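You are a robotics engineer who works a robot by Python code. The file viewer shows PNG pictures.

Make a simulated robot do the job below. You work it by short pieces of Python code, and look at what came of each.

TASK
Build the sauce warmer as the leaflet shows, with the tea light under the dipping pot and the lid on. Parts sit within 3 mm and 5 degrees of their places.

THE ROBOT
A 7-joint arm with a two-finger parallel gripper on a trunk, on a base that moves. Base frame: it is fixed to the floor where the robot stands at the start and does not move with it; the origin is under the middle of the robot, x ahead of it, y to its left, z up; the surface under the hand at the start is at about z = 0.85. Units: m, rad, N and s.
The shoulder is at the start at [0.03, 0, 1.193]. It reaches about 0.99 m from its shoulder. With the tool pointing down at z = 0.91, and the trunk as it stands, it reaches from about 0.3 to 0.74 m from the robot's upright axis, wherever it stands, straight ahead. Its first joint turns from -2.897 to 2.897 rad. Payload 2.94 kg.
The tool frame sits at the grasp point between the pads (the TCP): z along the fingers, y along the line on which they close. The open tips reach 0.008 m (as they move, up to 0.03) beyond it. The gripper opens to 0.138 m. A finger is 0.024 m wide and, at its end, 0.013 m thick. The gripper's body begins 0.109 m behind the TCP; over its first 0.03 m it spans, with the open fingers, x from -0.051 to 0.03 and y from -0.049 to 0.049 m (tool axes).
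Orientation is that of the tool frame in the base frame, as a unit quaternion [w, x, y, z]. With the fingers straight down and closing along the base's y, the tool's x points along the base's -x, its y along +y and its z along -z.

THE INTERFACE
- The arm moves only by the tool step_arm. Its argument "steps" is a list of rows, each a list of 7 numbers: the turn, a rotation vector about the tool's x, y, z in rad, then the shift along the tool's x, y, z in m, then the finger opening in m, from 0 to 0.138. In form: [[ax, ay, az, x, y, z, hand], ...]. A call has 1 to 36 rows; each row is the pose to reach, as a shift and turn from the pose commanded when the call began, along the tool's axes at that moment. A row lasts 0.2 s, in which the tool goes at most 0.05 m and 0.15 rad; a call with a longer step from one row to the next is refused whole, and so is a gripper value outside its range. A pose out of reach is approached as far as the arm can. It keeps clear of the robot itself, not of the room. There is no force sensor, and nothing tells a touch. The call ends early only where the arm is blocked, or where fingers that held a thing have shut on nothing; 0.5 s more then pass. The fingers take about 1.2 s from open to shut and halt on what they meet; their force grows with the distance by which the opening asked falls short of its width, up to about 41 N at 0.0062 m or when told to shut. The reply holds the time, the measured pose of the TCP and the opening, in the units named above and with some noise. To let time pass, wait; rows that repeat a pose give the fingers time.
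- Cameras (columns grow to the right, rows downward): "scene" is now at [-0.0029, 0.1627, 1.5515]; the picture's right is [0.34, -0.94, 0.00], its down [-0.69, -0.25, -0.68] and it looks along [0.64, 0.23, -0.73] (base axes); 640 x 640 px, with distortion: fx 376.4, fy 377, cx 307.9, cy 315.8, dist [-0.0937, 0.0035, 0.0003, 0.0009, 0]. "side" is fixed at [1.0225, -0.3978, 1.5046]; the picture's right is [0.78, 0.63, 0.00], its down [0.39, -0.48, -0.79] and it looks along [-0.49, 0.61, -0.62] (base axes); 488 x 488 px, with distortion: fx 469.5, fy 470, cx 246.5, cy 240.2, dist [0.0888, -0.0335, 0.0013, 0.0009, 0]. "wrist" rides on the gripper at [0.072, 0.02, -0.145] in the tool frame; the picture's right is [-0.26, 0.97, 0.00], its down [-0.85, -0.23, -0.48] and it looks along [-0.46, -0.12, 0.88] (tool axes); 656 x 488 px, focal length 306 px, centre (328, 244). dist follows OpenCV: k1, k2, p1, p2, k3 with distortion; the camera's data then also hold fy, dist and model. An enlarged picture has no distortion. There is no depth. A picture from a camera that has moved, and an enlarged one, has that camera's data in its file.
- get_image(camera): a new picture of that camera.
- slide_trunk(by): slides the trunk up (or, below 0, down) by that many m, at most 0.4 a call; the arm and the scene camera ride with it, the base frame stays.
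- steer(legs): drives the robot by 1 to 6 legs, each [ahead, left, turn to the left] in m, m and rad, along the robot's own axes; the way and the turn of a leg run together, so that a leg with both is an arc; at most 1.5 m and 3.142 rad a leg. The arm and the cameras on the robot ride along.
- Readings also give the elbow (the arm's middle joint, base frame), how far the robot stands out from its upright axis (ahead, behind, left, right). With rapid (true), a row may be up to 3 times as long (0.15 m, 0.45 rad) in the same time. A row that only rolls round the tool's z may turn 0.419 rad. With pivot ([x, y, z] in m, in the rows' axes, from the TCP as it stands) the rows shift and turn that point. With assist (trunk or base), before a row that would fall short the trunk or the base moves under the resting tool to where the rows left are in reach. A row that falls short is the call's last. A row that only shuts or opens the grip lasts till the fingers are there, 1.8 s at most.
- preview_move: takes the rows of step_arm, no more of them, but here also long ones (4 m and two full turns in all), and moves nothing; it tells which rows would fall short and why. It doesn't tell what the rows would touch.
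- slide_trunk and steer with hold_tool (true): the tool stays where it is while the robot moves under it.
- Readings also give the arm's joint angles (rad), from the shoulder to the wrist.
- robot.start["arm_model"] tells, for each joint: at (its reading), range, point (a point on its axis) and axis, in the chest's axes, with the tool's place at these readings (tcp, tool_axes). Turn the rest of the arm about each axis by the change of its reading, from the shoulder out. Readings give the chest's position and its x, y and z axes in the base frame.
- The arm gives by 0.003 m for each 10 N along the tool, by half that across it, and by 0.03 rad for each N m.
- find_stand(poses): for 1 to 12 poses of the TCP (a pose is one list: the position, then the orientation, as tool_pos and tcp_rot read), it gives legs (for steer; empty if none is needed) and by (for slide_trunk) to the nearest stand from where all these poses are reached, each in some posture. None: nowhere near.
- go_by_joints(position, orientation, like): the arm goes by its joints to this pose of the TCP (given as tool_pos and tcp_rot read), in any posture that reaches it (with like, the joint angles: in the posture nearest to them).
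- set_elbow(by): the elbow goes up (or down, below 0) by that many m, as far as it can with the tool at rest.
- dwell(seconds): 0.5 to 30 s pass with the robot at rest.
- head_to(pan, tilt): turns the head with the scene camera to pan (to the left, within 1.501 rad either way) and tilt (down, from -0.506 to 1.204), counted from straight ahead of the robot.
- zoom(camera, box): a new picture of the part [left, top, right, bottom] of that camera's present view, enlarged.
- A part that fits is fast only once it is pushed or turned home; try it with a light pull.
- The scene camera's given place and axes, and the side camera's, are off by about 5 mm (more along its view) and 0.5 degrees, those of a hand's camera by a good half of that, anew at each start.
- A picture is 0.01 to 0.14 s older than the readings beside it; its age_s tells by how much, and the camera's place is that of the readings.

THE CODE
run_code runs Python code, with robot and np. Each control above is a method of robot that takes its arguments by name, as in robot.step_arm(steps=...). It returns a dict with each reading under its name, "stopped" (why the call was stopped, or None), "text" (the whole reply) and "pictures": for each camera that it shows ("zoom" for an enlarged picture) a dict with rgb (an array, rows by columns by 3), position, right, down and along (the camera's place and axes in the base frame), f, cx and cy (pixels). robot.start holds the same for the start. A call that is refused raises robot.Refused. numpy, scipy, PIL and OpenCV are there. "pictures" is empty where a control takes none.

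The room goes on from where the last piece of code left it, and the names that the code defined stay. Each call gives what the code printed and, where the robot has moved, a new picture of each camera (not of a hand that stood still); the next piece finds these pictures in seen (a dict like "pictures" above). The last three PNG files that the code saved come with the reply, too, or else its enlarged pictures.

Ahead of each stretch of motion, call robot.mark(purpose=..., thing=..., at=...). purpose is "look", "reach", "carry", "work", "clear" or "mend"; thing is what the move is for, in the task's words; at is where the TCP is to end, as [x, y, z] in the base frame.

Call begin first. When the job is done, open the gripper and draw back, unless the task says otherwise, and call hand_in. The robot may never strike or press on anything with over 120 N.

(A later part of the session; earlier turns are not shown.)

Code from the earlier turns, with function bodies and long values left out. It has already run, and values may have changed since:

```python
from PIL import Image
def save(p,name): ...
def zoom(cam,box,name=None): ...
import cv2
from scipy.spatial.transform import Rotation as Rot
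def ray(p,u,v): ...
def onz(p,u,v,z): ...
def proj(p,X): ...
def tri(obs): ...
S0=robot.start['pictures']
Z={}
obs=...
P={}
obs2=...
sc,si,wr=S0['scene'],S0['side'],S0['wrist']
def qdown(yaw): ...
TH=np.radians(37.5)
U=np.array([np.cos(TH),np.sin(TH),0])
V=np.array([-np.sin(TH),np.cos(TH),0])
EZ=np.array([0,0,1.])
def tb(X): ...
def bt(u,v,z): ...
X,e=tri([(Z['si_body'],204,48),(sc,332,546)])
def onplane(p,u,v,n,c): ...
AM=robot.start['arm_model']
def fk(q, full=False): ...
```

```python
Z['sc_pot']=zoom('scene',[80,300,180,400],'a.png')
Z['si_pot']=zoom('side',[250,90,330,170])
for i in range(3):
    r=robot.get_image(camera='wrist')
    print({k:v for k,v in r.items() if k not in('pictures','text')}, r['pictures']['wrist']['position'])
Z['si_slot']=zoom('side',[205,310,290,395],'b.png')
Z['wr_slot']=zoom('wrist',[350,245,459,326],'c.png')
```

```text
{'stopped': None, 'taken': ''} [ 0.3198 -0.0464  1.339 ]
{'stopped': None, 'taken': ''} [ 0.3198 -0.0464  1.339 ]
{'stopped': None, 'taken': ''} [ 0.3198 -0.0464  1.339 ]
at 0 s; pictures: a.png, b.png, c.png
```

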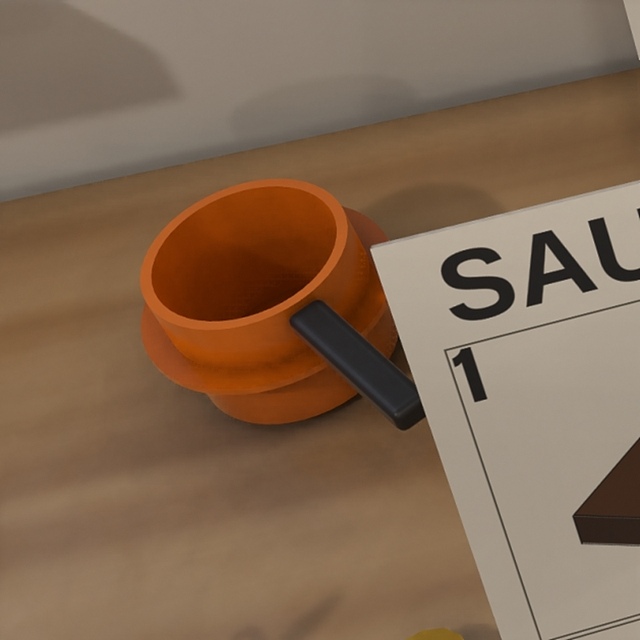

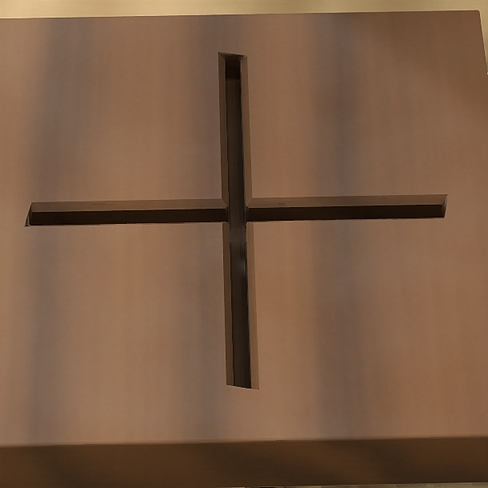

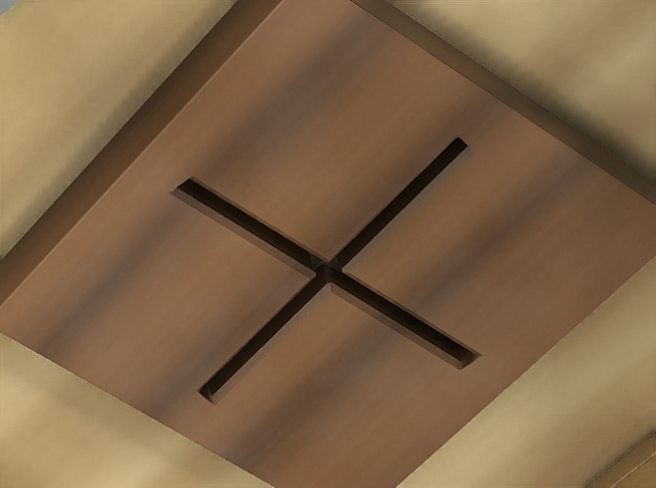

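```python
for uv in [(218,52),(247,55),(226,385),(260,390),(30,202),(24,226),(447,195),(445,218),(225,78),(241,78)]:
    print(uv,tb(onz(Z['si_slot'],*uv,0.8735)))
def arc(cur,goal):
    # cur, goal: x,y,heading -> one leg
    th=goal[2]-cur[2];d=np.array(goal[:2])-np.array(cur[:2])
    an=-(cur[2]+th/2);c,s=np.cos(an),np.sin(an)
    k=1/np.sinc(th/2/np.pi)
    return [float(k*(c*d[0]-s*d[1])),float(k*(s*d[0]+c*d[1])),float(th)]
g=bt(0.12,-0.42,0)
leg=arc([0,-0.0013,0],[g[0],g[1],TH]);print(leg)
def show(r):
    print(r['stopped']);print(r['text'])
tcp_end=bt(0.12+0.392,-0.42-0.066,1.193)
robot.mark(purpose='reach',thing='black plate of the sauce warmer',at=[float(x) for x in tcp_end])
r=robot.steer(legs=[leg]);show(r)
r=robot.head_to(pan=-0.25,tilt=0.92);show(r)
LAST=r
```

```text
(218, 52) [ 0.5488 -0.362   0.8735]
(247, 55) [ 0.5579 -0.3631  0.8735]
(226, 385) [ 0.5547 -0.4848  0.8735]
(260, 390) [ 0.5641 -0.4862  0.8735]
(30, 202) [ 0.4952 -0.4224  0.8735]
(24, 226) [ 0.4942 -0.4313  0.8735]
(447, 195) [ 0.6181 -0.4168  0.8735]
(445, 218) [ 0.6172 -0.4254  0.8735]
(225, 78) [ 0.5513 -0.3727  0.8735]
(241, 78) [ 0.5563 -0.3726  0.8735]
[0.2535555216054078, -0.364375799644115, 0.6544984694978736]
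None
time_s: 3.6
tool_pos: [0.7035, -0.0765, 1.1926]
tcp_rot: [-0.001, -0.322, 0.947, 0.0]
opening: 0.1379
joint angles: [-0.63, -0.023, -0.799, 1.939, -0.017, 1.22, -0.164]
elbow: [0.4036, -0.2363, 1.5529]
trunk travel left (down, up): [-0.413, 0.04]
robot x, y, heading: [0.3533, -0.2598, 0.653]
stands out: [0.444, 0.283, 0.283, 0.283]
chest position: [0.3531, -0.2617, 1.194]
chest axes: [[0.7935, 0.6085, -0.0005], [-0.6085, 0.7935, 0.0006], [0.0007, -0.0002, 1.0]]
head pan, tilt: [0.346, 0.822]
None
time_s: 5.0
tool_pos: [0.703, -0.0761, 1.1923]
tcp_rot: [-0.001, -0.322, 0.947, 0.001]
opening: 0.1379
joint angles: [-0.63, -0.023, -0.799, 1.939, -0.017, 1.218, -0.162]
elbow: [0.4035, -0.2389, 1.5558]
trunk travel left (down, up): [-0.413, 0.04]
robot x, y, heading: [0.3529, -0.2597, 0.653]
stands out: [0.444, 0.283, 0.283, 0.283]
chest position: [0.3522, -0.2611, 1.1937]
chest axes: [[0.7938, 0.6082, 0.0], [-0.6082, 0.7938, 0.0], [0.0, 0.0, 1.0]]
head pan, tilt: [-0.248, 0.918]
at 5 s; pictures: scene, wrist, side
```

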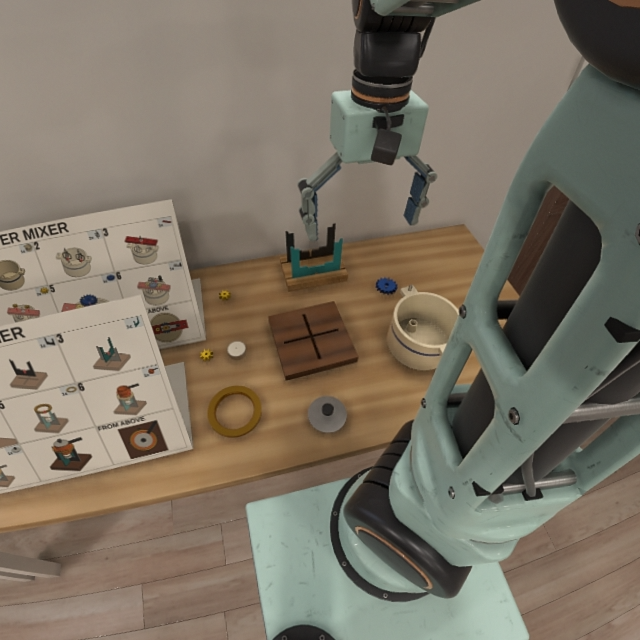

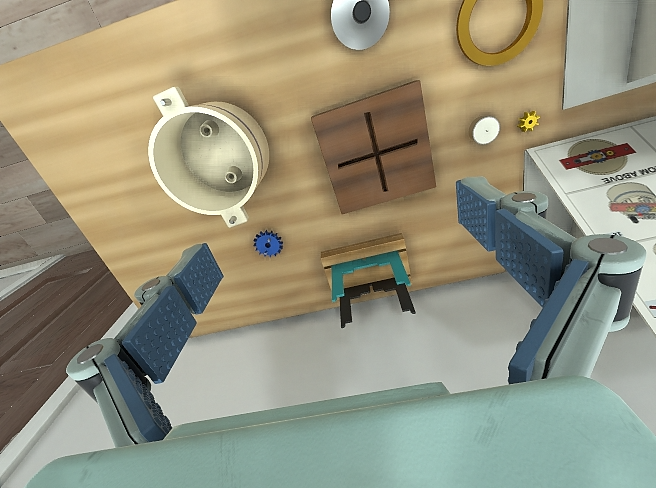

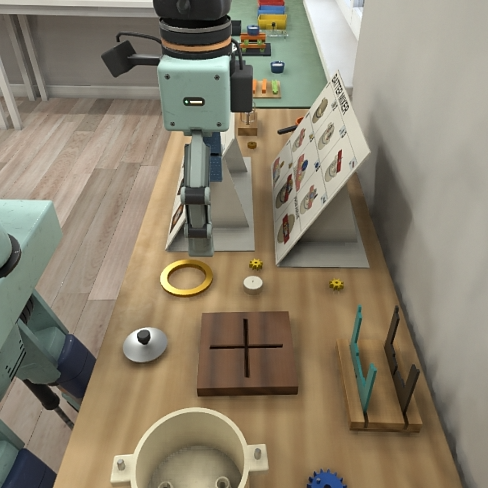

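```python
S1=dict(seen)
for k,p in S1.items(): print(k,{a:b for a,b in p.items() if a!='rgb'})
Z['wr1_base']=zoom('wrist',[275,72,475,221],'a.png')
Z['wr1_rack']=zoom('wrist',[297,228,437,332],'b.png')
Z['sc1_rack']=zoom('scene',[265,205,365,305],'c.png')
print(LAST['tool_pos'],LAST['tcp_rot'])
```

```text
scene {'position': array([ 0.2762, -0.173 ,  1.5439]), 'right': array([ 0.3955, -0.9185,  0.    ]), 'down': array([-0.7297, -0.3142, -0.6074]), 'along': array([ 0.5579,  0.2402, -0.7944]), 'f': 376.4, 'cx': 307.9, 'cy': 315.8, 'fy': 377.0, 'dist': array([-0.0937,  0.0035,  0.0003,  0.0009,  0.    ]), 'model': 'radial', 'age_s': 0.023}
wrist {'position': array([ 0.6319, -0.1033,  1.3394]), 'right': array([-0.3787,  0.9255, -0.0011]), 'down': array([0.8143, 0.3337, 0.475 ]), 'along': array([ 0.4399,  0.179 , -0.88  ]), 'f': 305.7, 'cx': 328.0, 'cy': 244.0, 'age_s': 0.027}
side {'position': array([ 1.0225, -0.3978,  1.5046]), 'right': array([0.7785, 0.6276, 0.    ]), 'down': array([ 0.3879, -0.4812, -0.7861]), 'along': array([-0.4934,  0.612 , -0.618 ]), 'f': 469.5, 'cx': 246.5, 'cy': 240.2, 'fy': 470.0, 'dist': array([ 0.0888, -0.0335,  0.0013,  0.0009,  0.    ]), 'model': 'radial', 'age_s': 0.046}
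[0.703, -0.0761, 1.1923] [-0.001, -0.322, 0.947, 0.001]
at 5 s; pictures: a.png, b.png, c.png
```

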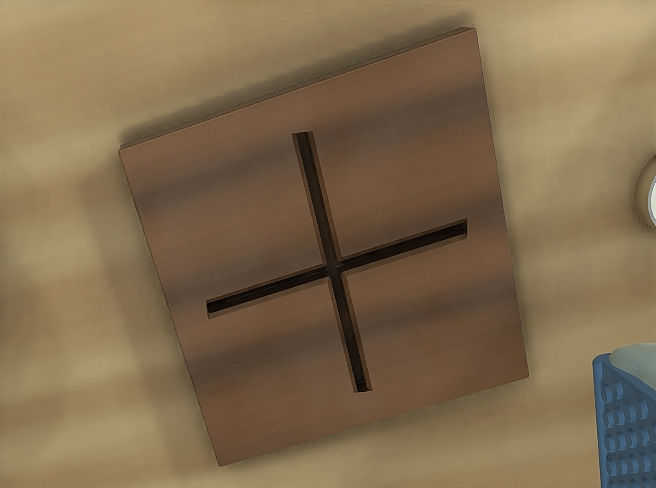

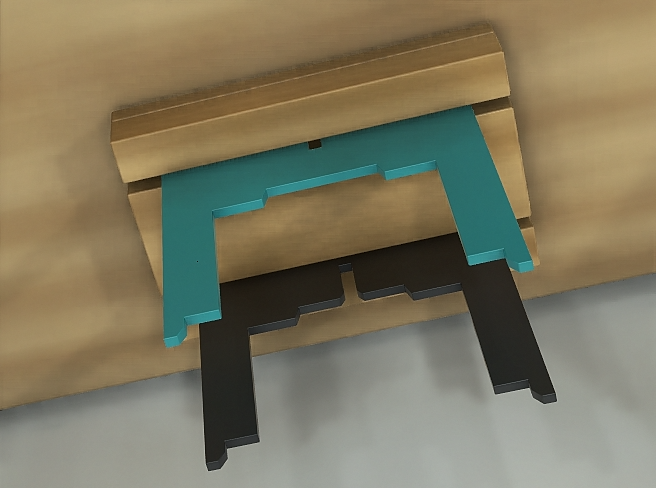

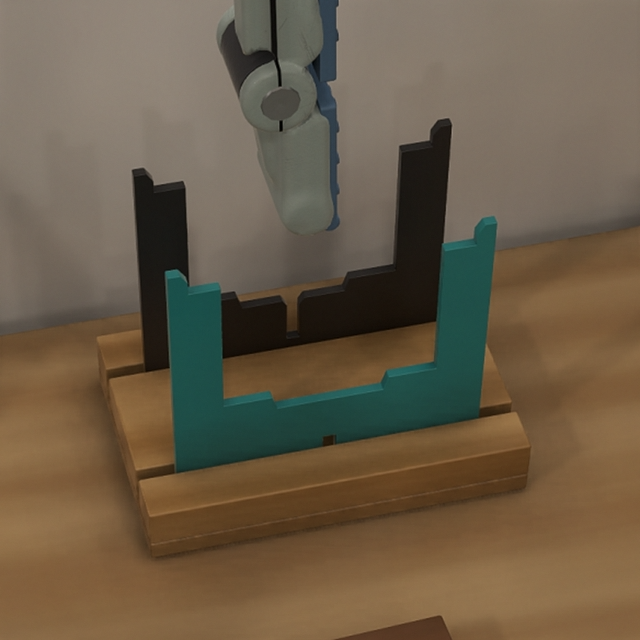

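```python
Z['sc1_base']=zoom('scene',[260,287,366,393],'a.png')
Z['sc1_ring']=zoom('scene',[185,335,291,441],'b.png')
Z['wr1_tea']=zoom('wrist',[440,90,549,171],'c.png')
Z['sc1_lid']=zoom('scene',[277,365,377,465])
Z['wr1_lid']=zoom('wrist',[305,0,414,81])
Z['wr1_ring']=zoom('wrist',[445,0,554,81])
```

```text
at 5 s; pictures: a.png, b.png, c.png
```

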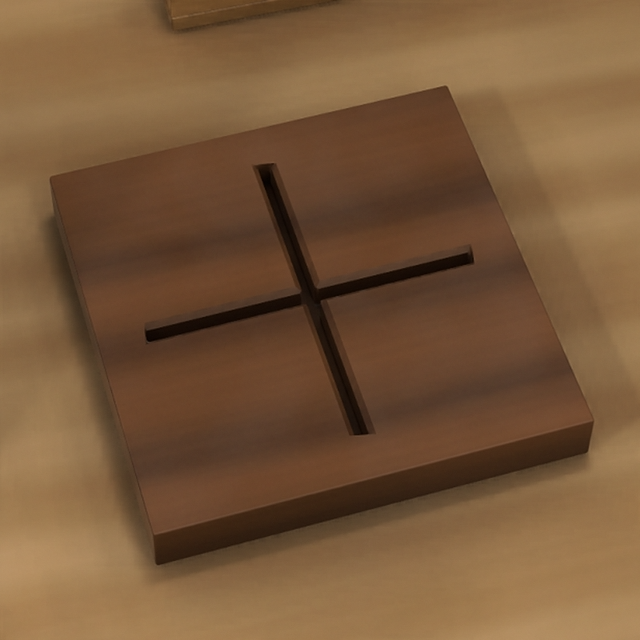

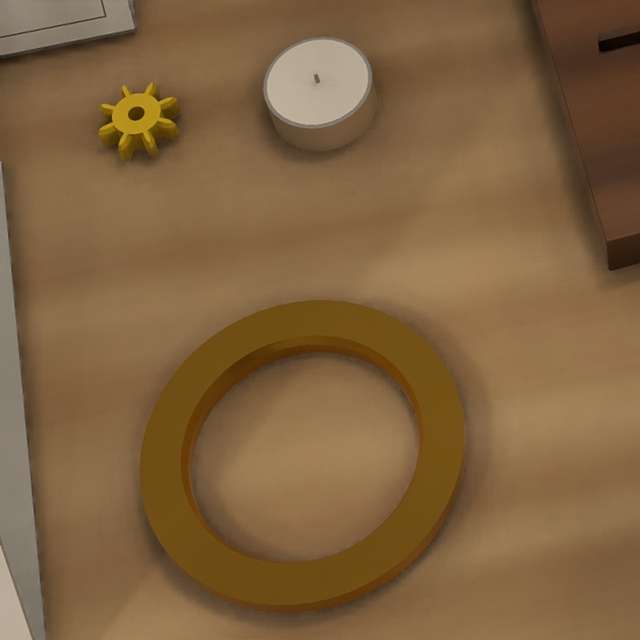

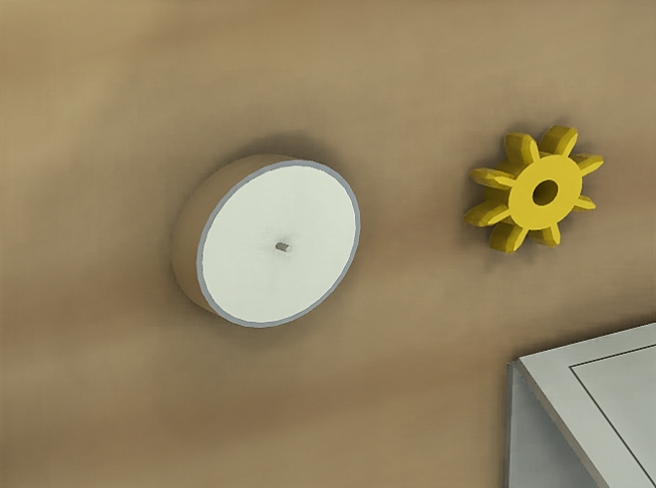

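```python
for uv in [(176,471),(167,278),(178,277),(187,287),(187,294),(221,290),(224,406),(273,399),(277,408),(385,389),(388,377),(438,367),(443,249),(475,244),(475,234),(484,224),(496,222),(479,417),(323,436),(335,434)]:
    print(uv,tb(onplane(Z['sc1_rack'],*uv,U,0.7265)))
for uv in [(162,175),(164,341),(178,338),(186,325),(185,317),(219,310),(213,211),(262,199),(266,189),(377,164),(385,171),(437,161),(467,256),(504,248),(507,256),(519,264),(533,261),(471,105),(309,150),(322,147)]:
    print(uv,tb(onplane(Z['wr1_rack'],*uv,U,0.7265)))
def crop(p,box,s=4,name='a.png',pts=None):
    im=p['rgb'] if isinstance(p,dict) else p
    l,t,r_,b=box
    c=cv2.resize(im[t:b,l:r_],None,fx=s,fy=s,interpolation=cv2.INTER_CUBIC)
    Image.fromarray(c).save(name)
Z['wr_fL']=zoom('wrist',[440,165,600,284],'a.png')
Z['wr_fR']=zoom('wrist',[90,230,250,349],'b.png')
```

```text
(176, 471) [ 0.7265 -0.4218  0.8782]
(167, 278) [ 0.7265 -0.4219  0.976 ]
(178, 277) [ 0.7265 -0.4258  0.9756]
(187, 287) [ 0.7265 -0.4289  0.9702]
(187, 294) [ 0.7265 -0.4288  0.967 ]
(221, 290) [ 0.7265 -0.441   0.9661]
(224, 406) [ 0.7265 -0.4411  0.9083]
(273, 399) [ 0.7265 -0.4599  0.9073]
(277, 408) [ 0.7265 -0.4615  0.9022]
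(385, 389) [ 0.7265 -0.5036  0.9019]
(388, 377) [ 0.7265 -0.5045  0.908 ]
(438, 367) [ 0.7265 -0.5241  0.9085]
(443, 249) [ 0.7265 -0.5226  0.9673]
(475, 244) [ 0.7265 -0.5345  0.967 ]
(475, 234) [ 0.7265 -0.5342  0.9718]
(484, 224) [ 0.7265 -0.5373  0.9757]
(496, 222) [ 0.7265 -0.5417  0.9757]
(479, 417) [ 0.7265 -0.5424  0.8771]
(323, 436) [ 0.7265 -0.4796  0.8825]
(335, 434) [ 0.7265 -0.4844  0.8824]
(162, 175) [ 0.7265 -0.539   0.8703]
(164, 341) [ 0.7265 -0.5393  0.9708]
(178, 338) [ 0.7265 -0.5346  0.9708]
(186, 325) [ 0.7265 -0.5317  0.9651]
(185, 317) [ 0.7265 -0.532   0.9608]
(219, 310) [ 0.7265 -0.5204  0.961 ]
(213, 211) [ 0.7265 -0.52    0.9027]
(262, 199) [ 0.7265 -0.5016  0.9021]
(266, 189) [ 0.7265 -0.4997  0.8962]
(377, 164) [ 0.7265 -0.4583  0.8963]
(385, 171) [ 0.7265 -0.4562  0.902 ]
(437, 161) [ 0.7265 -0.4375  0.903 ]
(467, 256) [ 0.7265 -0.4381  0.9608]
(504, 248) [ 0.7265 -0.4262  0.9608]
(507, 256) [ 0.7265 -0.4262  0.9652]
(519, 264) [ 0.7265 -0.4235  0.9705]
(533, 261) [ 0.7265 -0.4191  0.9705]
(471, 105) [ 0.7265 -0.4188  0.8711]
(309, 150) [ 0.7265 -0.4815  0.8765]
(322, 147) [ 0.7265 -0.4765  0.8765]
at 5 s; pictures: a.png, b.png
```

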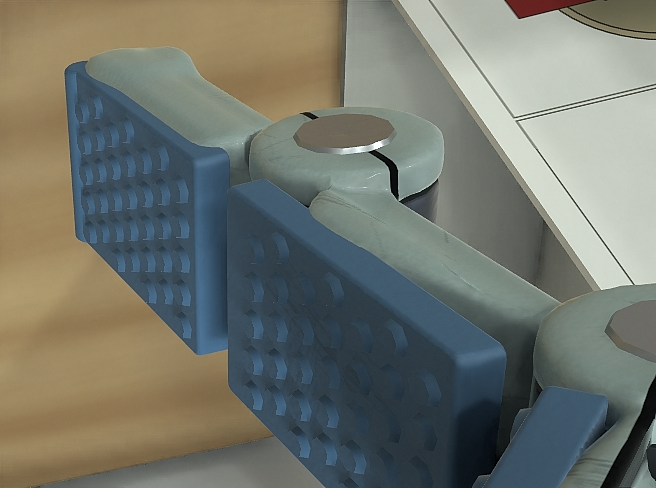

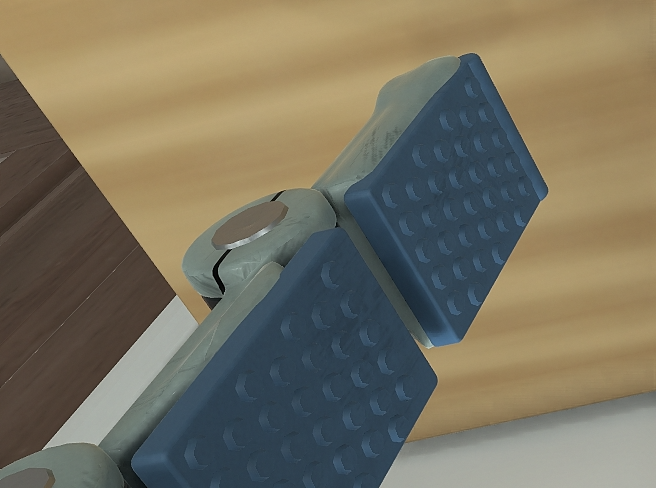

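```python
from scipy.optimize import least_squares
from scipy.ndimage import map_coordinates, gaussian_filter
PAR={};PRI={}
def addp(k,v,sig=None):
    PAR[k]=np.atleast_1d(np.array(v,float))
    PRI[k]=(PAR[k].copy(),np.ones_like(PAR[k])*(np.array(sig) if sig is not None else 1.))
addp('wr',np.zeros(6),[.002,.002,.003,.004,.004,.004])
addp('sc',np.zeros(6),[.004,.004,.007,.007,.007,.007])
addp('si',np.zeros(6),[.004,.004,.007,.007,.007,.007])
def shot(name): return name.split('_')[0]
def cam(name,par=None):
    par=par or PAR
    p=Z[name];c=name[:2];o=par[c].copy()
    s='n'+shot(name)
    if s in par: o=o+par[s]
    R0=np.stack([p['right'],p['down'],p['along']],1)
    uu,_,vv=np.linalg.svd(R0);R0=uu@vv
    R=R0@Rot.from_rotvec(o[3:]).as_matrix()
    q=dict(p);q['position']=p['position']+R0@o[:3];q['right'],q['down'],q['along']=R.T
    return q
def newshot(s,sig=(.0004,.001)): addp('n'+s,np.zeros(6),[sig[0]]*3+[sig[1]]*3)
for s in ['wr','wr1','sc','sc1']: newshot(s)
RT=np.stack([U,V,EZ],1)
def Rz(a): return Rot.from_euler('z',a).as_matrix()
# base: u,v,ztop,yaw ; dims: half, slot half len, slot half width (mouth)
addp('base',[0.5546,-0.425,0.872,np.radians(2.6)],[.02,.02,.02,.1]);addp('bdim',[.078,.062,.0047],.003)
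def baseX(par,L,key='base'):
    b=par[key];return (RT@(Rz(b[3])@np.array(L).T)).T+bt(*b[:3])
def seg(a,b,n,m=0.1): 
    t=np.linspace(m,1-m,n)[:,None];a=np.array(a,float);b=np.array(b,float)
    return a+(b-a)*t,np.tile((b-a)/np.linalg.norm(b-a),(n,1))
def cat(L): return np.concatenate([x[0] for x in L]),np.concatenate([x[1] for x in L])
def m_base(par,cpos,key='base'):
    h,l,w=par['bdim'];L=[]
    for k in range(4):
        R=Rz(k*np.pi/2)
        L.append(seg(R@[h,-h,0],R@[h,h,0],16,.04))
        L.append(seg(R@[.008,w,0],R@[l,w,0],5));L.append(seg(R@[.008,-w,0],R@[l,-w,0],5));L.append(seg(R@[l,-w,0],R@[l,w,0],3,.25))
    X,T=cat(L);X0=baseX(par,X,key);return X0,baseX(par,X+T,key)-X0
# plate: origin top centre; local x along the plate, y thickness, z up
addp('pdim',[.0601,.0412,.0095,.068,.074,.0024],.002)
addp('blk',[0.785,-0.481,0.973,0,0,0],[.02,.02,.02,.02,.003,.1]);addp('teal',[0.729,-0.481,0.973,0,0,0],[.02,.02,.02,.02,.003,.1])
def plateT(par,key):
    b=par[key];R=RT@Rz(np.pi/2+b[5])@Rot.from_rotvec([b[3],b[4],0]).as_matrix();return R,bt(*b[:3])
def plate_edges(par,cl,zlow=-.094):
    W,I,S,B,C,t=par['pdim'];L=[]
    for s in (1,-1):
        for a,b,n,N in [((W,zlow),(W,-.002),(1,0),12),((I,-B),(I,-S),(-1,0),8),((I,-S),(.0525,-S),(0,1),3),((.0562,0),(W,0),(0,1),1),((.023,-B),(I-.002,-B),(0,1),4),((.006,-C),(.020,-C),(0,1),4)]:
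            a3=np.array([s*a[0],0,a[1]]);b3=np.array([s*b[0],0,b[1]]);n3=np.array([s*n[0],0,n[1]])
            vis=n3@(cl-a3)>0
            y=t*np.sign(cl[1])*(-1 if vis else 1)
            a3[1]=b3[1]=y
            L.append(seg(a3,b3,N,.5 if N==1 else .15))
    return cat(L)
def m_plate(key):
    def f(par,cpos):
        R,t=plateT(par,key);R0,t0=plateT(PAR,key)
        X,T=plate_edges(par,R0.T@(cpos-t0));return X@R.T+t,T@R.T
    return f
MOD={'base':m_base,'blk':m_plate('blk'),'teal':m_plate('teal')}
OBS={}
def detect(name,mod,w=5,thr=2.0,shift=(0,0),mask=None):
    c=cam(name);X,T=MOD[mod](PAR,c['position'])
    a=proj(c,X)+shift;b=proj(c,X+T*1e-4)+shift;t=b-a;t/=np.linalg.norm(t,axis=1)[:,None];n=np.stack([-t[:,1],t[:,0]],1)
    im=gaussian_filter(np.sqrt(Z[name]['rgb'].astype(float)*255),(.8,.8,0));H,W=im.shape[:2]
    s=np.arange(-w-1,w+1.01,.25);idx=[];pts=[]
    for i in range(len(X)):
        if not(w+3<a[i,0]<W-w-4 and w+3<a[i,1]<H-w-4):continue
        if mask is not None and not mask(a[i],X[i]):continue
        g=a[i]+s[:,None,None]*n[i]+np.arange(-2,2.1,1)[None,:,None]*t[i]
        pr=np.stack([map_coordinates(im[...,k],[g[...,1]-PIX,g[...,0]-PIX],order=1).mean(1) for k in range(3)],1)
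        gr=np.linalg.norm(pr[4:]-pr[:-4],axis=1);ss=s[2:-2];j=np.argmax(gr)
        if gr[j]<thr or j<2 or j>len(gr)-3:continue
        ww=gr[j-2:j+3]**4;idx.append(i);pts.append(a[i]+n[i]*(ss[j-2:j+3]@ww/ww.sum()))
    idx=np.array(idx,int);OBS[(name,mod)]=(idx,np.array(pts).reshape(-1,2),n[idx],c['position'].copy())
PIX=0.5
PTS=[]  # (picture, function of par -> X, u, v, sigma)
EXTRA=[]
def resid(par,only=None):
    out=[];cams={}
    for (name,mod),(idx,pts,n,cp) in OBS.items():
        if only and not only(name,mod): continue
        if len(idx)==0: continue
        if name not in cams: cams[name]=cam(name,par)
        X,T=MOD[mod](par,cp);e=((proj(cams[name],X[idx])-pts)*n).sum(1)/1.0
        out.append(np.sign(e)*np.sqrt(np.log1p(e*e))*0.6)
    for name,f,u,v,s in PTS:
        if only and not only(name,'pt'): continue
        if name not in cams: cams[name]=cam(name,par)
        out.append((proj(cams[name],f(par))[0]-[u,v])/s)
    for f in EXTRA: out.append(f(par))
    return out
def solve(keys=None,only=None,it=15):
    keys=keys or list(PAR);sz=np.cumsum([0]+[len(PAR[k]) for k in keys])
    x0=np.concatenate([(PAR[k]-PRI[k][0])/PRI[k][1] for k in keys])
    def un(x):
        par=dict(PAR)
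        for i,k in enumerate(keys): par[k]=PRI[k][0]+x[sz[i]:sz[i+1]]*PRI[k][1]
        return par
    def F(x): return np.concatenate(resid(un(x),only)+[x])
    s=least_squares(F,x0,max_nfev=it,diff_step=None,x_scale='jac')
    PAR.update(un(s.x));cov=np.linalg.inv(s.jac.T@s.jac);sd=np.sqrt(np.diag(cov))
    return {k:sd[sz[i]:sz[i+1]]*PRI[k][1] for i,k in enumerate(keys)}
def rep(sd,keys=None):
    for k in keys or sd: print(k,np.round(PAR[k]*1000,1),'+-',np.round(sd[k]*1000,1))
def fitq():
    for (name,mod),(idx,pts,n,cp) in OBS.items():
        if len(idx)==0: continue
        X,T=MOD[mod](PAR,cp);e=((proj(cam(name),X[idx])-pts)*n).sum(1);print(name,mod,len(idx),round(np.median(abs(e)),2),end=' | ')
    print()
def overlay(name,mods,fn,s=2):
    im=cv2.resize(Z[name]['rgb'],None,fx=s,fy=s,interpolation=cv2.INTER_CUBIC).copy();c=cam(name)
    for m in mods:
        X,T=MOD[m](PAR,c['position'])
        for p in proj(c,X): 
            if np.all(abs(p)<5000): cv2.circle(im,(int(p[0]*s),int(p[1]*s)),2,(255,0,0),-1)
        if (name,m) in OBS:
            for p in OBS[(name,m)][1]: cv2.circle(im,(int(p[0]*s),int(p[1]*s)),1,(255,255,0),-1)
    Image.fromarray(im).save(fn)
cor={'A':(-1,1),'B':(-1,-1),'C':(1,-1),'D':(1,1)}
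def bc(k,key='base'): return lambda par: baseX(par,[[cor[k][0]*par['bdim'][0],cor[k][1]*par['bdim'][0],0]],key)[0]
for k in 'ABCD':
    for c,u,v in obs[k]: PTS.append((c,bc(k),u,v,1.5))
for k,w_,s_ in [('A',(477,29),(155,535)),('B',(119,151),(594,420)),('C',(219,467),(447,85)),('D',(529,377),(50,177))]:
    PTS.append(('wr1_base',bc(k),*w_,1.5));PTS.append(('sc1_base',bc(k),*s_,1.5))
def pc(key,L):
    def f(par):
        R,t=plateT(par,key);return R@np.array(L)+t
    return f
for key,nm in [('teal','teal'),('blk','blk')]:
    for s,sn in [(1,'L'),(-1,'R')]:
        for c,u,v in obs2[nm+sn+'_top']: PTS.append((c,pc(key,[s*.058,0,0]),u,v,3))
for key,s,w_,s_ in [('teal',1,(526,267),(172,274)),('teal',-1,(171,343),(489,220)),('blk',1,(549,398),(140,172)),('blk',-1,(214,466),(444,122))]:
    PTS.append(('wr1_rack',pc(key,[s*.058,0,0]),*w_,3));PTS.append(('sc1_rack',pc(key,[s*.058,0,0]),*s_,3))
sd=solve();rep(sd)
for w in (4,2.5):
    for n in ['sc','si','wr','wr1','sc1']:
        detect(n+'_base','base',w);detect(n+'_rack','blk',w);detect(n+'_rack','teal',w)
    sd=solve(it=8)
rep(sd);fitq()
overlay('wr1_rack',['blk','teal'],'a.png');overlay('wr1_base',['base'],'b.png');overlay('si_rack',['blk','teal'],'c.png')
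```

```text
wr [-2.   0.3 -1.1 -3.  -0.3 -3.8] +- [1.6 1.6 2.2 2.7 2.8 2.4]
sc [ 1.3  1.3  3.8  0.3 -1.5 -3.9] +- [2.5 2.7 2.7 3.  2.7 2.4]
si [-1.5  0.5  5.6 -1.5 -0.2  3.7] +- [2.9 2.9 2.9 3.4 3.4 3.4]
nwr [-0.  -0.1 -0.1  0.4  0.1  0. ] +- [0.4 0.4 0.4 0.9 0.9 1. ]
nwr1 [-0.1  0.1  0.  -0.6 -0.1 -0.2] +- [0.4 0.4 0.4 1.  1.  1. ]
nsc [-0.  -0.1  0.   0.5 -0.1 -0.1] +- [0.4 0.4 0.4 0.9 0.9 0.9]
nsc1 [ 0.   0.1 -0.  -0.5  0.1  0.1] +- [0.4 0.4 0.4 0.9 0.9 0.9]
base [ 554.2 -425.4  874.    44.6] +- [1.5 1.5 2.6 2.6]
bdim [77.6 62.   4.7] +- [0.2 3.  3. ]
pdim [60.1 41.2  9.5 68.  74.   2.4] +- [2. 2. 2. 2. 2. 2.]
blk [ 783.8 -481.2  973.    -0.    -0.1    4.6] +- [ 1.7  1.7  2.7 20.   2.9  9.2]
teal [ 728.1 -481.5  973.1    0.    -0.1    3.4] +- [ 1.6  1.6  2.6 20.   2.9  8.4]
wr [-2.3  0.2 -1.9 -3.6 -1.  -4.6] +- [1.3 1.4 2.1 1.6 1.8 1.8]
sc [ 3.5  2.4  3.   1.6 -3.2 -4.9] +- [1.7 1.9 2.3 1.7 1.7 1.7]
si [-2.2  2.1  4.9  0.5 -0.   2.8] +- [2.3 2.3 2.4 1.9 2.4 2. ]
nwr [-0.  -0.2 -0.2  0.3 -0.  -0.2] +- [0.4 0.4 0.4 0.9 0.9 0.8]
nwr1 [-0.1  0.2  0.1 -0.5 -0.1 -0.1] +- [0.4 0.4 0.4 0.9 0.9 0.8]
nsc [ 0.  -0.1  0.1  0.3 -0.   0. ] +- [0.4 0.4 0.4 0.8 0.8 0.8]
nsc1 [-0.   0.1 -0.1 -0.2 -0.  -0.1] +- [0.4 0.4 0.4 0.8 0.8 0.8]
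base [ 553.8 -426.1  874.8   45.6] +- [1.3 1.3 2.3 2. ]
bdim [77.8 60.8  4.4] +- [0.2 0.2 0.1]
pdim [59.8 41.2  9.  67.2 73.2  1.9] +- [0.1 0.1 0.2 0.3 0.4 0.1]
blk [ 783.7 -481.8  973.5    0.9    0.1    4. ] +- [1.3 1.4 2.3 3.7 1.9 2.4]
teal [ 727.8 -482.   973.6    1.4    0.4    3.8] +- [1.3 1.4 2.3 3.5 1.9 2.3]
sc_base base 116 0.55 | sc_rack blk 62 0.06 | sc_rack teal 63 0.07 | si_base base 116 0.41 | si_rack blk 63 0.05 | si_rack teal 62 0.04 | wr_base base 116 0.34 | wr_rack blk 44 0.07 | wr_rack teal 50 0.04 | wr1_base base 103 0.23 | wr1_rack blk 63 0.18 | wr1_rack teal 64 0.21 | sc1_base base 107 0.28 | sc1_rack blk 61 0.2 | sc1_rack teal 64 0.2 |
at 5 s; pictures: a.png, b.png, c.png
```

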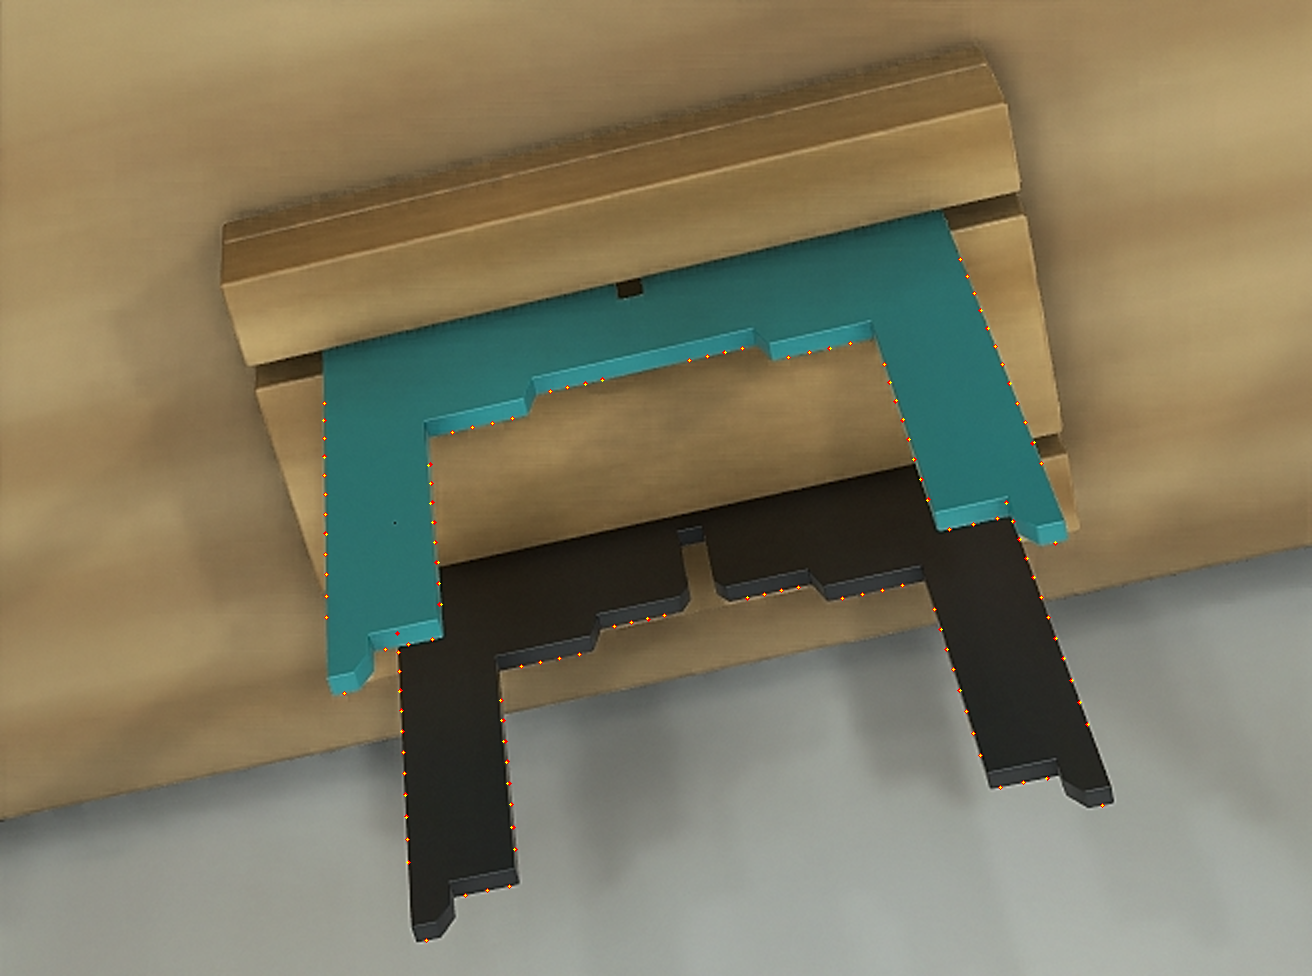

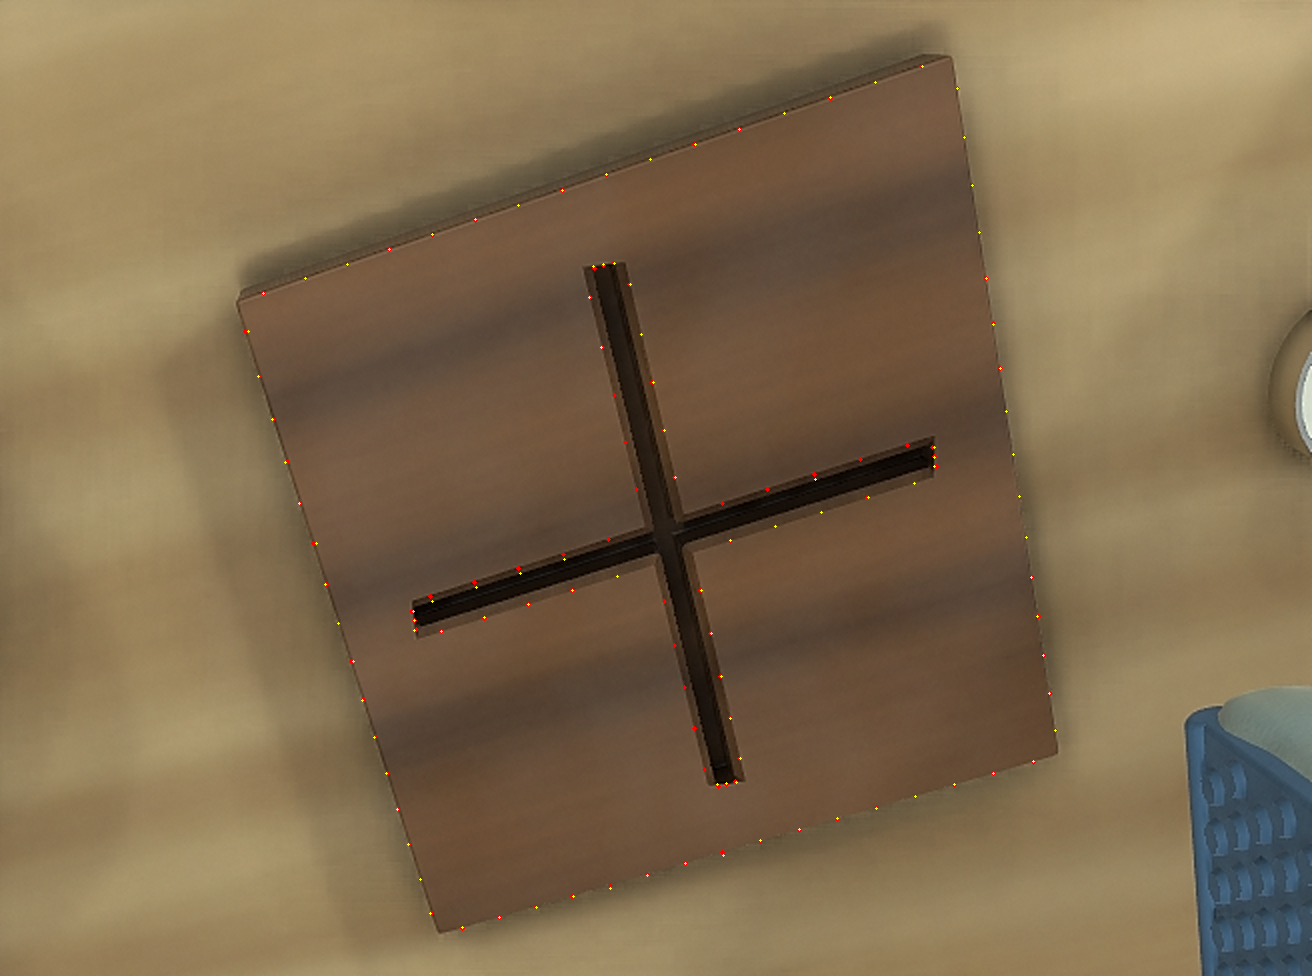

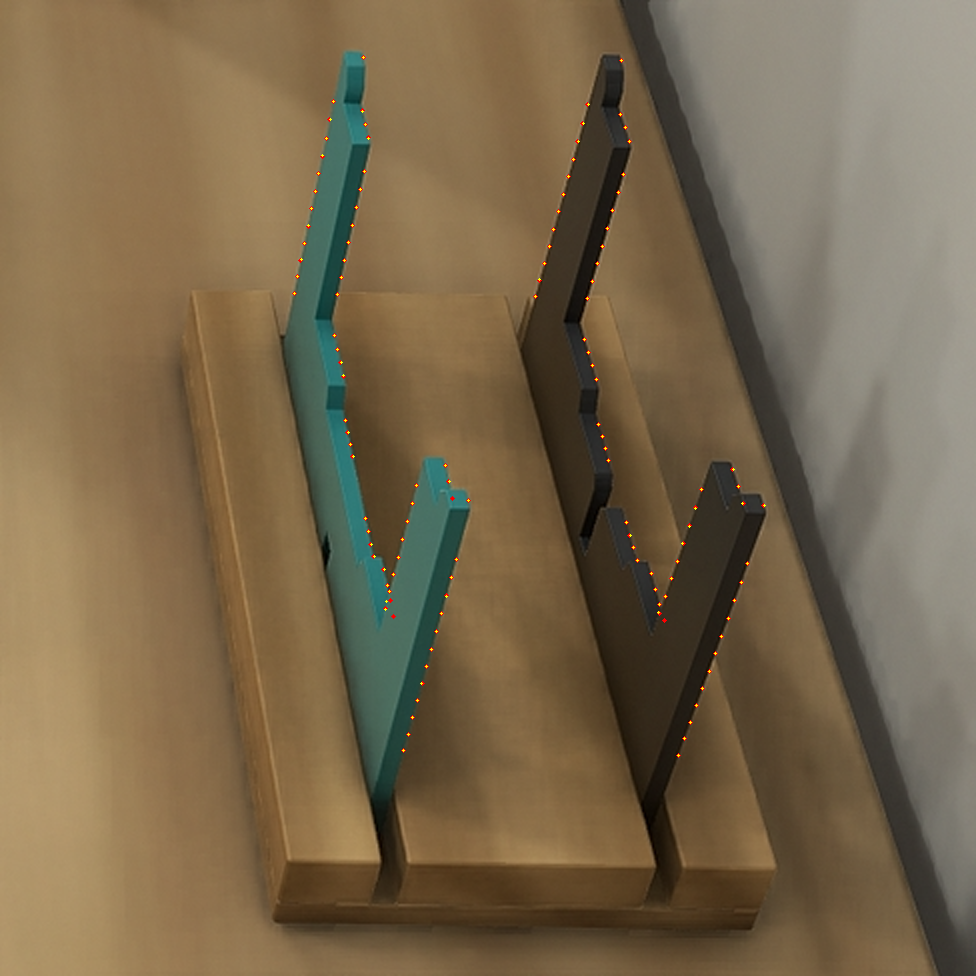

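```python
def ortho(R):
    a,_,b=np.linalg.svd(R);return a@b
def camR(p): return ortho(np.stack([p['right'],p['down'],p['along']],1))
RD=np.diag([-1.,1,-1])
RM=ortho(np.array(AM['tool_axes']).T).T@camR(S0['wrist'])
MOUNT=np.array([0.072,0.0196,-0.145])
def tool_from_cam(p):
    R=camR(p)@RM.T;return R,p['position']-R@MOUNT
def Rtool(yaw): return Rz(TH+np.radians(yaw))@RD   # yaw in degrees from the table's depth direction
def quatR(q): return Rot.from_quat([q[1],q[2],q[3],q[0]]).as_matrix()
def desc(R,p):
    M=RT.T@R@RD;yaw=np.arctan2(M[1,0],M[0,0]);tilt=Rot.from_matrix(M@Rz(-yaw)).as_rotvec()
    return 'uvz %s yaw %.2f tilt(mrad) %s'%(np.round(tb(p)*1000,1),np.degrees(yaw),np.round(tilt[:2]*1000,1))
print(desc(*tool_from_cam(S1['wrist'])));print(desc(quatR(LAST['tcp_rot']),np.array(LAST['tool_pos'])))
CMD={'R':Rtool(0.0),'p':np.array([0.7027,-0.0760,1.1930]),'o':0.138}
def plan(wps,v=0.04,w=0.12,acc=0.014,blend=0.04,vend=None):
    # wps: list of (pos(base), R, opening); rounded corners, eased ends
    Pn=[CMD['p']]+[np.array(x[0],float) for x in wps];Rs=[CMD['R']]+[x[1] for x in wps];Os=[CMD['o']]+[x[2] for x in wps]
    rv=[np.zeros(3)]
    for i in range(1,len(Rs)): rv.append(Rot.from_matrix(Rs[i]@Rs[0].T).as_rotvec())
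    k=v/w;ko=v/0.02
    N=np.array([np.r_[Pn[i],rv[i]*k,Os[i]*ko] for i in range(len(Pn))])
    def nrm(d): d=np.atleast_2d(d);return np.max([np.linalg.norm(d[:,:3],axis=1),np.linalg.norm(d[:,3:6],axis=1),abs(d[:,6])],0)
    bl=blend if hasattr(blend,'__len__') else [blend]*len(N)
    D=[N[0]]
    for i in range(1,len(N)-1):
        la,lb=np.linalg.norm((N[i]-N[i-1])[:3]),np.linalg.norm((N[i+1]-N[i])[:3])
        a=N[i]+(N[i-1]-N[i])*min(.5,bl[i-1]/max(la,1e-6));b=N[i]+(N[i+1]-N[i])*min(.5,bl[i-1]/max(lb,1e-6))
        for t in np.linspace(0,1,15): D.append((1-t)**2*a+2*t*(1-t)*N[i]+t*t*b)
    D.append(N[-1]);D=np.array(D);s=np.r_[0,np.cumsum(nrm(np.diff(D,axis=0)))];L=s[-1]
    g=np.linspace(0,L,2001);gm=(g[1:]+g[:-1])/2
    sp=np.minimum(v,np.minimum(np.sqrt(2*acc*gm),np.sqrt(2*(vend or acc)*(L-gm))))
    T=np.r_[0,np.cumsum(np.diff(g)/sp)];n=max(1,int(np.ceil(T[-1])))
    ss=np.interp(np.arange(1,n+1)*T[-1]/n,T,g);out=[]
    for x in ss:
        d=np.array([np.interp(x,s,D[:,j]) for j in range(7)])
        out.append((d[:3],Rot.from_rotvec(d[3:6]/k).as_matrix()@Rs[0],float(np.clip(d[6]/ko,0,.138))))
    return out
def rows(path): 
    return [[float(x) for x in np.r_[Rot.from_matrix(CMD['R'].T@R).as_rotvec(),CMD['R'].T@(p-CMD['p']),o]] for p,R,o in path]
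LOG=[]
def run(path,**kw):
    global LAST
    r=robot.step_arm(steps=rows(path),**kw);LAST=r
    CMD['p'],CMD['R'],CMD['o']=path[-1]
    w=r['pictures'].get('wrist') or robot.get_image(camera='wrist')['pictures']['wrist']
    LOG.append((dict(CMD),{k:v for k,v in r.items() if k!='pictures'},{k:v for k,v in w.items() if k!='rgb'}))
    print('rows',len(path),'stopped',r['stopped'],'t',r['time_s'],'opening',r['opening'],'q',r['joint angles'],'elbow',np.round(tb(r['elbow']),3))
    if r['stopped'] or not r['text'].startswith('time_s'): print(r['text'])
    print(' cmd ',desc(CMD['R'],CMD['p']));print(' read',desc(quatR(r['tcp_rot']),np.array(r['tool_pos'])));print(' cam ',desc(*tool_from_cam(w)))
    return r
def prev(path): print(len(path),robot.preview_move(steps=rows(path))['text'])
def mark(purpose,thing,p): robot.mark(purpose=purpose,thing=thing,at=[round(float(x),4) for x in p])
path=plan([(bt(0.765,-0.4818,1.07),Rtool(90.2),0.035),(bt(0.7837,-0.4818,1.02),Rtool(90.2),0.03),(bt(0.7837,-0.4818,0.97),Rtool(90.2),0.03)],blend=0.04)
for p,R,o in path: print(desc(R,p),round(o,3))
prev(path)
```

```text
uvz [ 510.2 -486.4 1194.3] yaw -0.03 tilt(mrad) [-0.9  1.9]
uvz [ 511.4 -488.3 1192.3] yaw 0.06 tilt(mrad) [2.5 1.3]
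uvz [ 514.7 -488.  1191.3] yaw 1.23 tilt(mrad) [0. 0.] 0.137
uvz [ 524.2 -487.8 1186.7] yaw 4.62 tilt(mrad) [0. 0.] 0.133
uvz [ 539.8 -487.4 1179.1] yaw 10.17 tilt(mrad) [0. 0.] 0.126
uvz [ 558.2 -486.9 1170.2] yaw 16.68 tilt(mrad) [0. 0.] 0.119
uvz [ 576.5 -486.5 1161.4] yaw 23.20 tilt(mrad) [0. 0.] 0.112
uvz [ 594.8 -486.  1152.5] yaw 29.72 tilt(mrad) [0. 0.] 0.104
uvz [ 613.2 -485.6 1143.6] yaw 36.24 tilt(mrad) [0. 0.] 0.097
uvz [ 631.5 -485.1 1134.7] yaw 42.75 tilt(mrad) [0. 0.] 0.089
uvz [ 649.9 -484.6 1125.8] yaw 49.27 tilt(mrad) [0. 0.] 0.082
uvz [ 668.2 -484.2 1116.9] yaw 55.79 tilt(mrad) [0. 0.] 0.074
uvz [ 686.5 -483.7 1108. ] yaw 62.31 tilt(mrad) [0. 0.] 0.067
uvz [ 704.9 -483.3 1099.1] yaw 68.83 tilt(mrad) [0. 0.] 0.059
uvz [ 723.2 -482.8 1090.3] yaw 75.34 tilt(mrad) [0. 0.] 0.052
uvz [ 741.9 -482.4 1080.4] yaw 81.86 tilt(mrad) [0. 0.] 0.044
uvz [ 763.5 -481.9 1062.8] yaw 88.37 tilt(mrad) [0. 0.] 0.036
uvz [ 779.4 -481.8 1028.8] yaw 90.20 tilt(mrad) [0. 0.] 0.031
uvz [ 783.7 -481.8  996.9] yaw 90.20 tilt(mrad) [0. 0.] 0.03
uvz [ 783.7 -481.8  977.2] yaw 90.20 tilt(mrad) [0. 0.] 0.03
uvz [ 783.7 -481.8  970. ] yaw 90.20 tilt(mrad) [0. 0.] 0.03
19 every row is in reach
at 5 s; pictures: scene, wrist, side
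```

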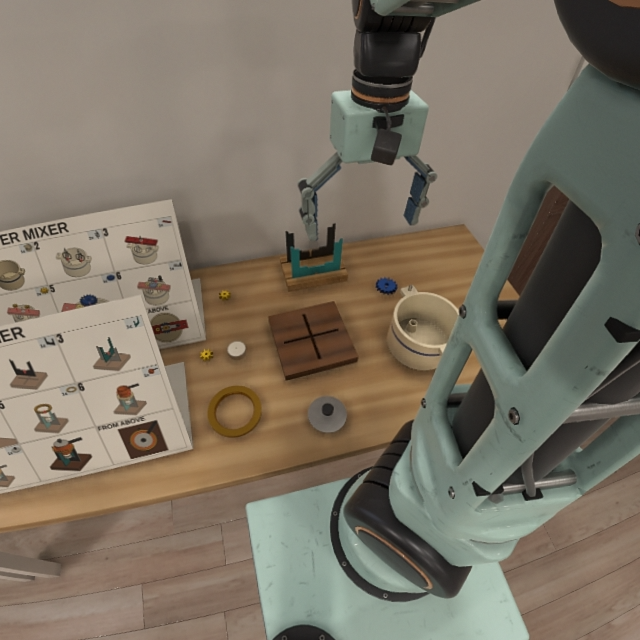

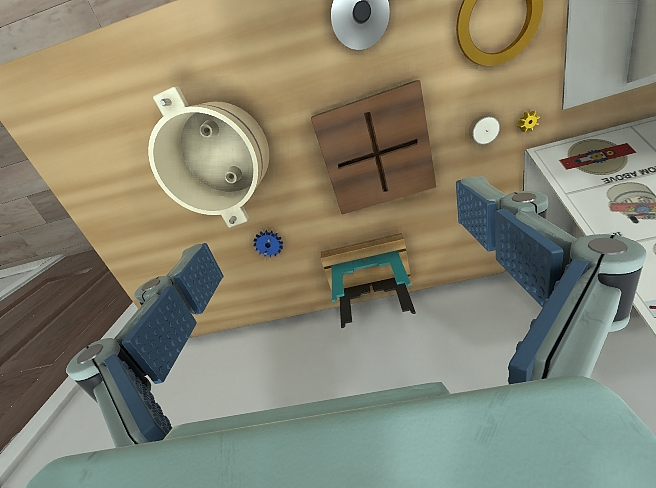

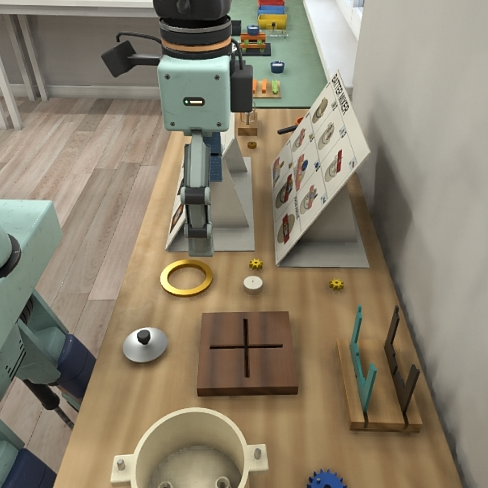

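```python
mark('reach','black plate of the sauce warmer',bt(0.7837,-0.4818,0.912))
r=run(path)
Z['wr2_full']=r['pictures']['wrist'] if 'wrist' in r['pictures'] else robot.get_image(camera='wrist')['pictures']['wrist']
Z['si_h2']=zoom('side',[325,290,465,430],'a.png')
Z['sc2_rack']=zoom('scene',[262,195,368,301],'b.png')
```

```text
rows 19 stopped None t 9.2 opening 0.0307 q [-0.099, 0.984, -0.379, 1.103, 0.349, 1.117, -1.85] elbow [ 0.465 -0.402  1.365]
 cmd  uvz [ 783.7 -481.8  970. ] yaw 90.20 tilt(mrad) [0. 0.]
 read uvz [ 784.9 -480.9  969.8] yaw 90.14 tilt(mrad) [0.9 2.7]
 cam  uvz [ 785.1 -480.   968.8] yaw 90.14 tilt(mrad) [0.2 3.1]
at 9 s; pictures: scene, wrist, side, a.png, b.png
```

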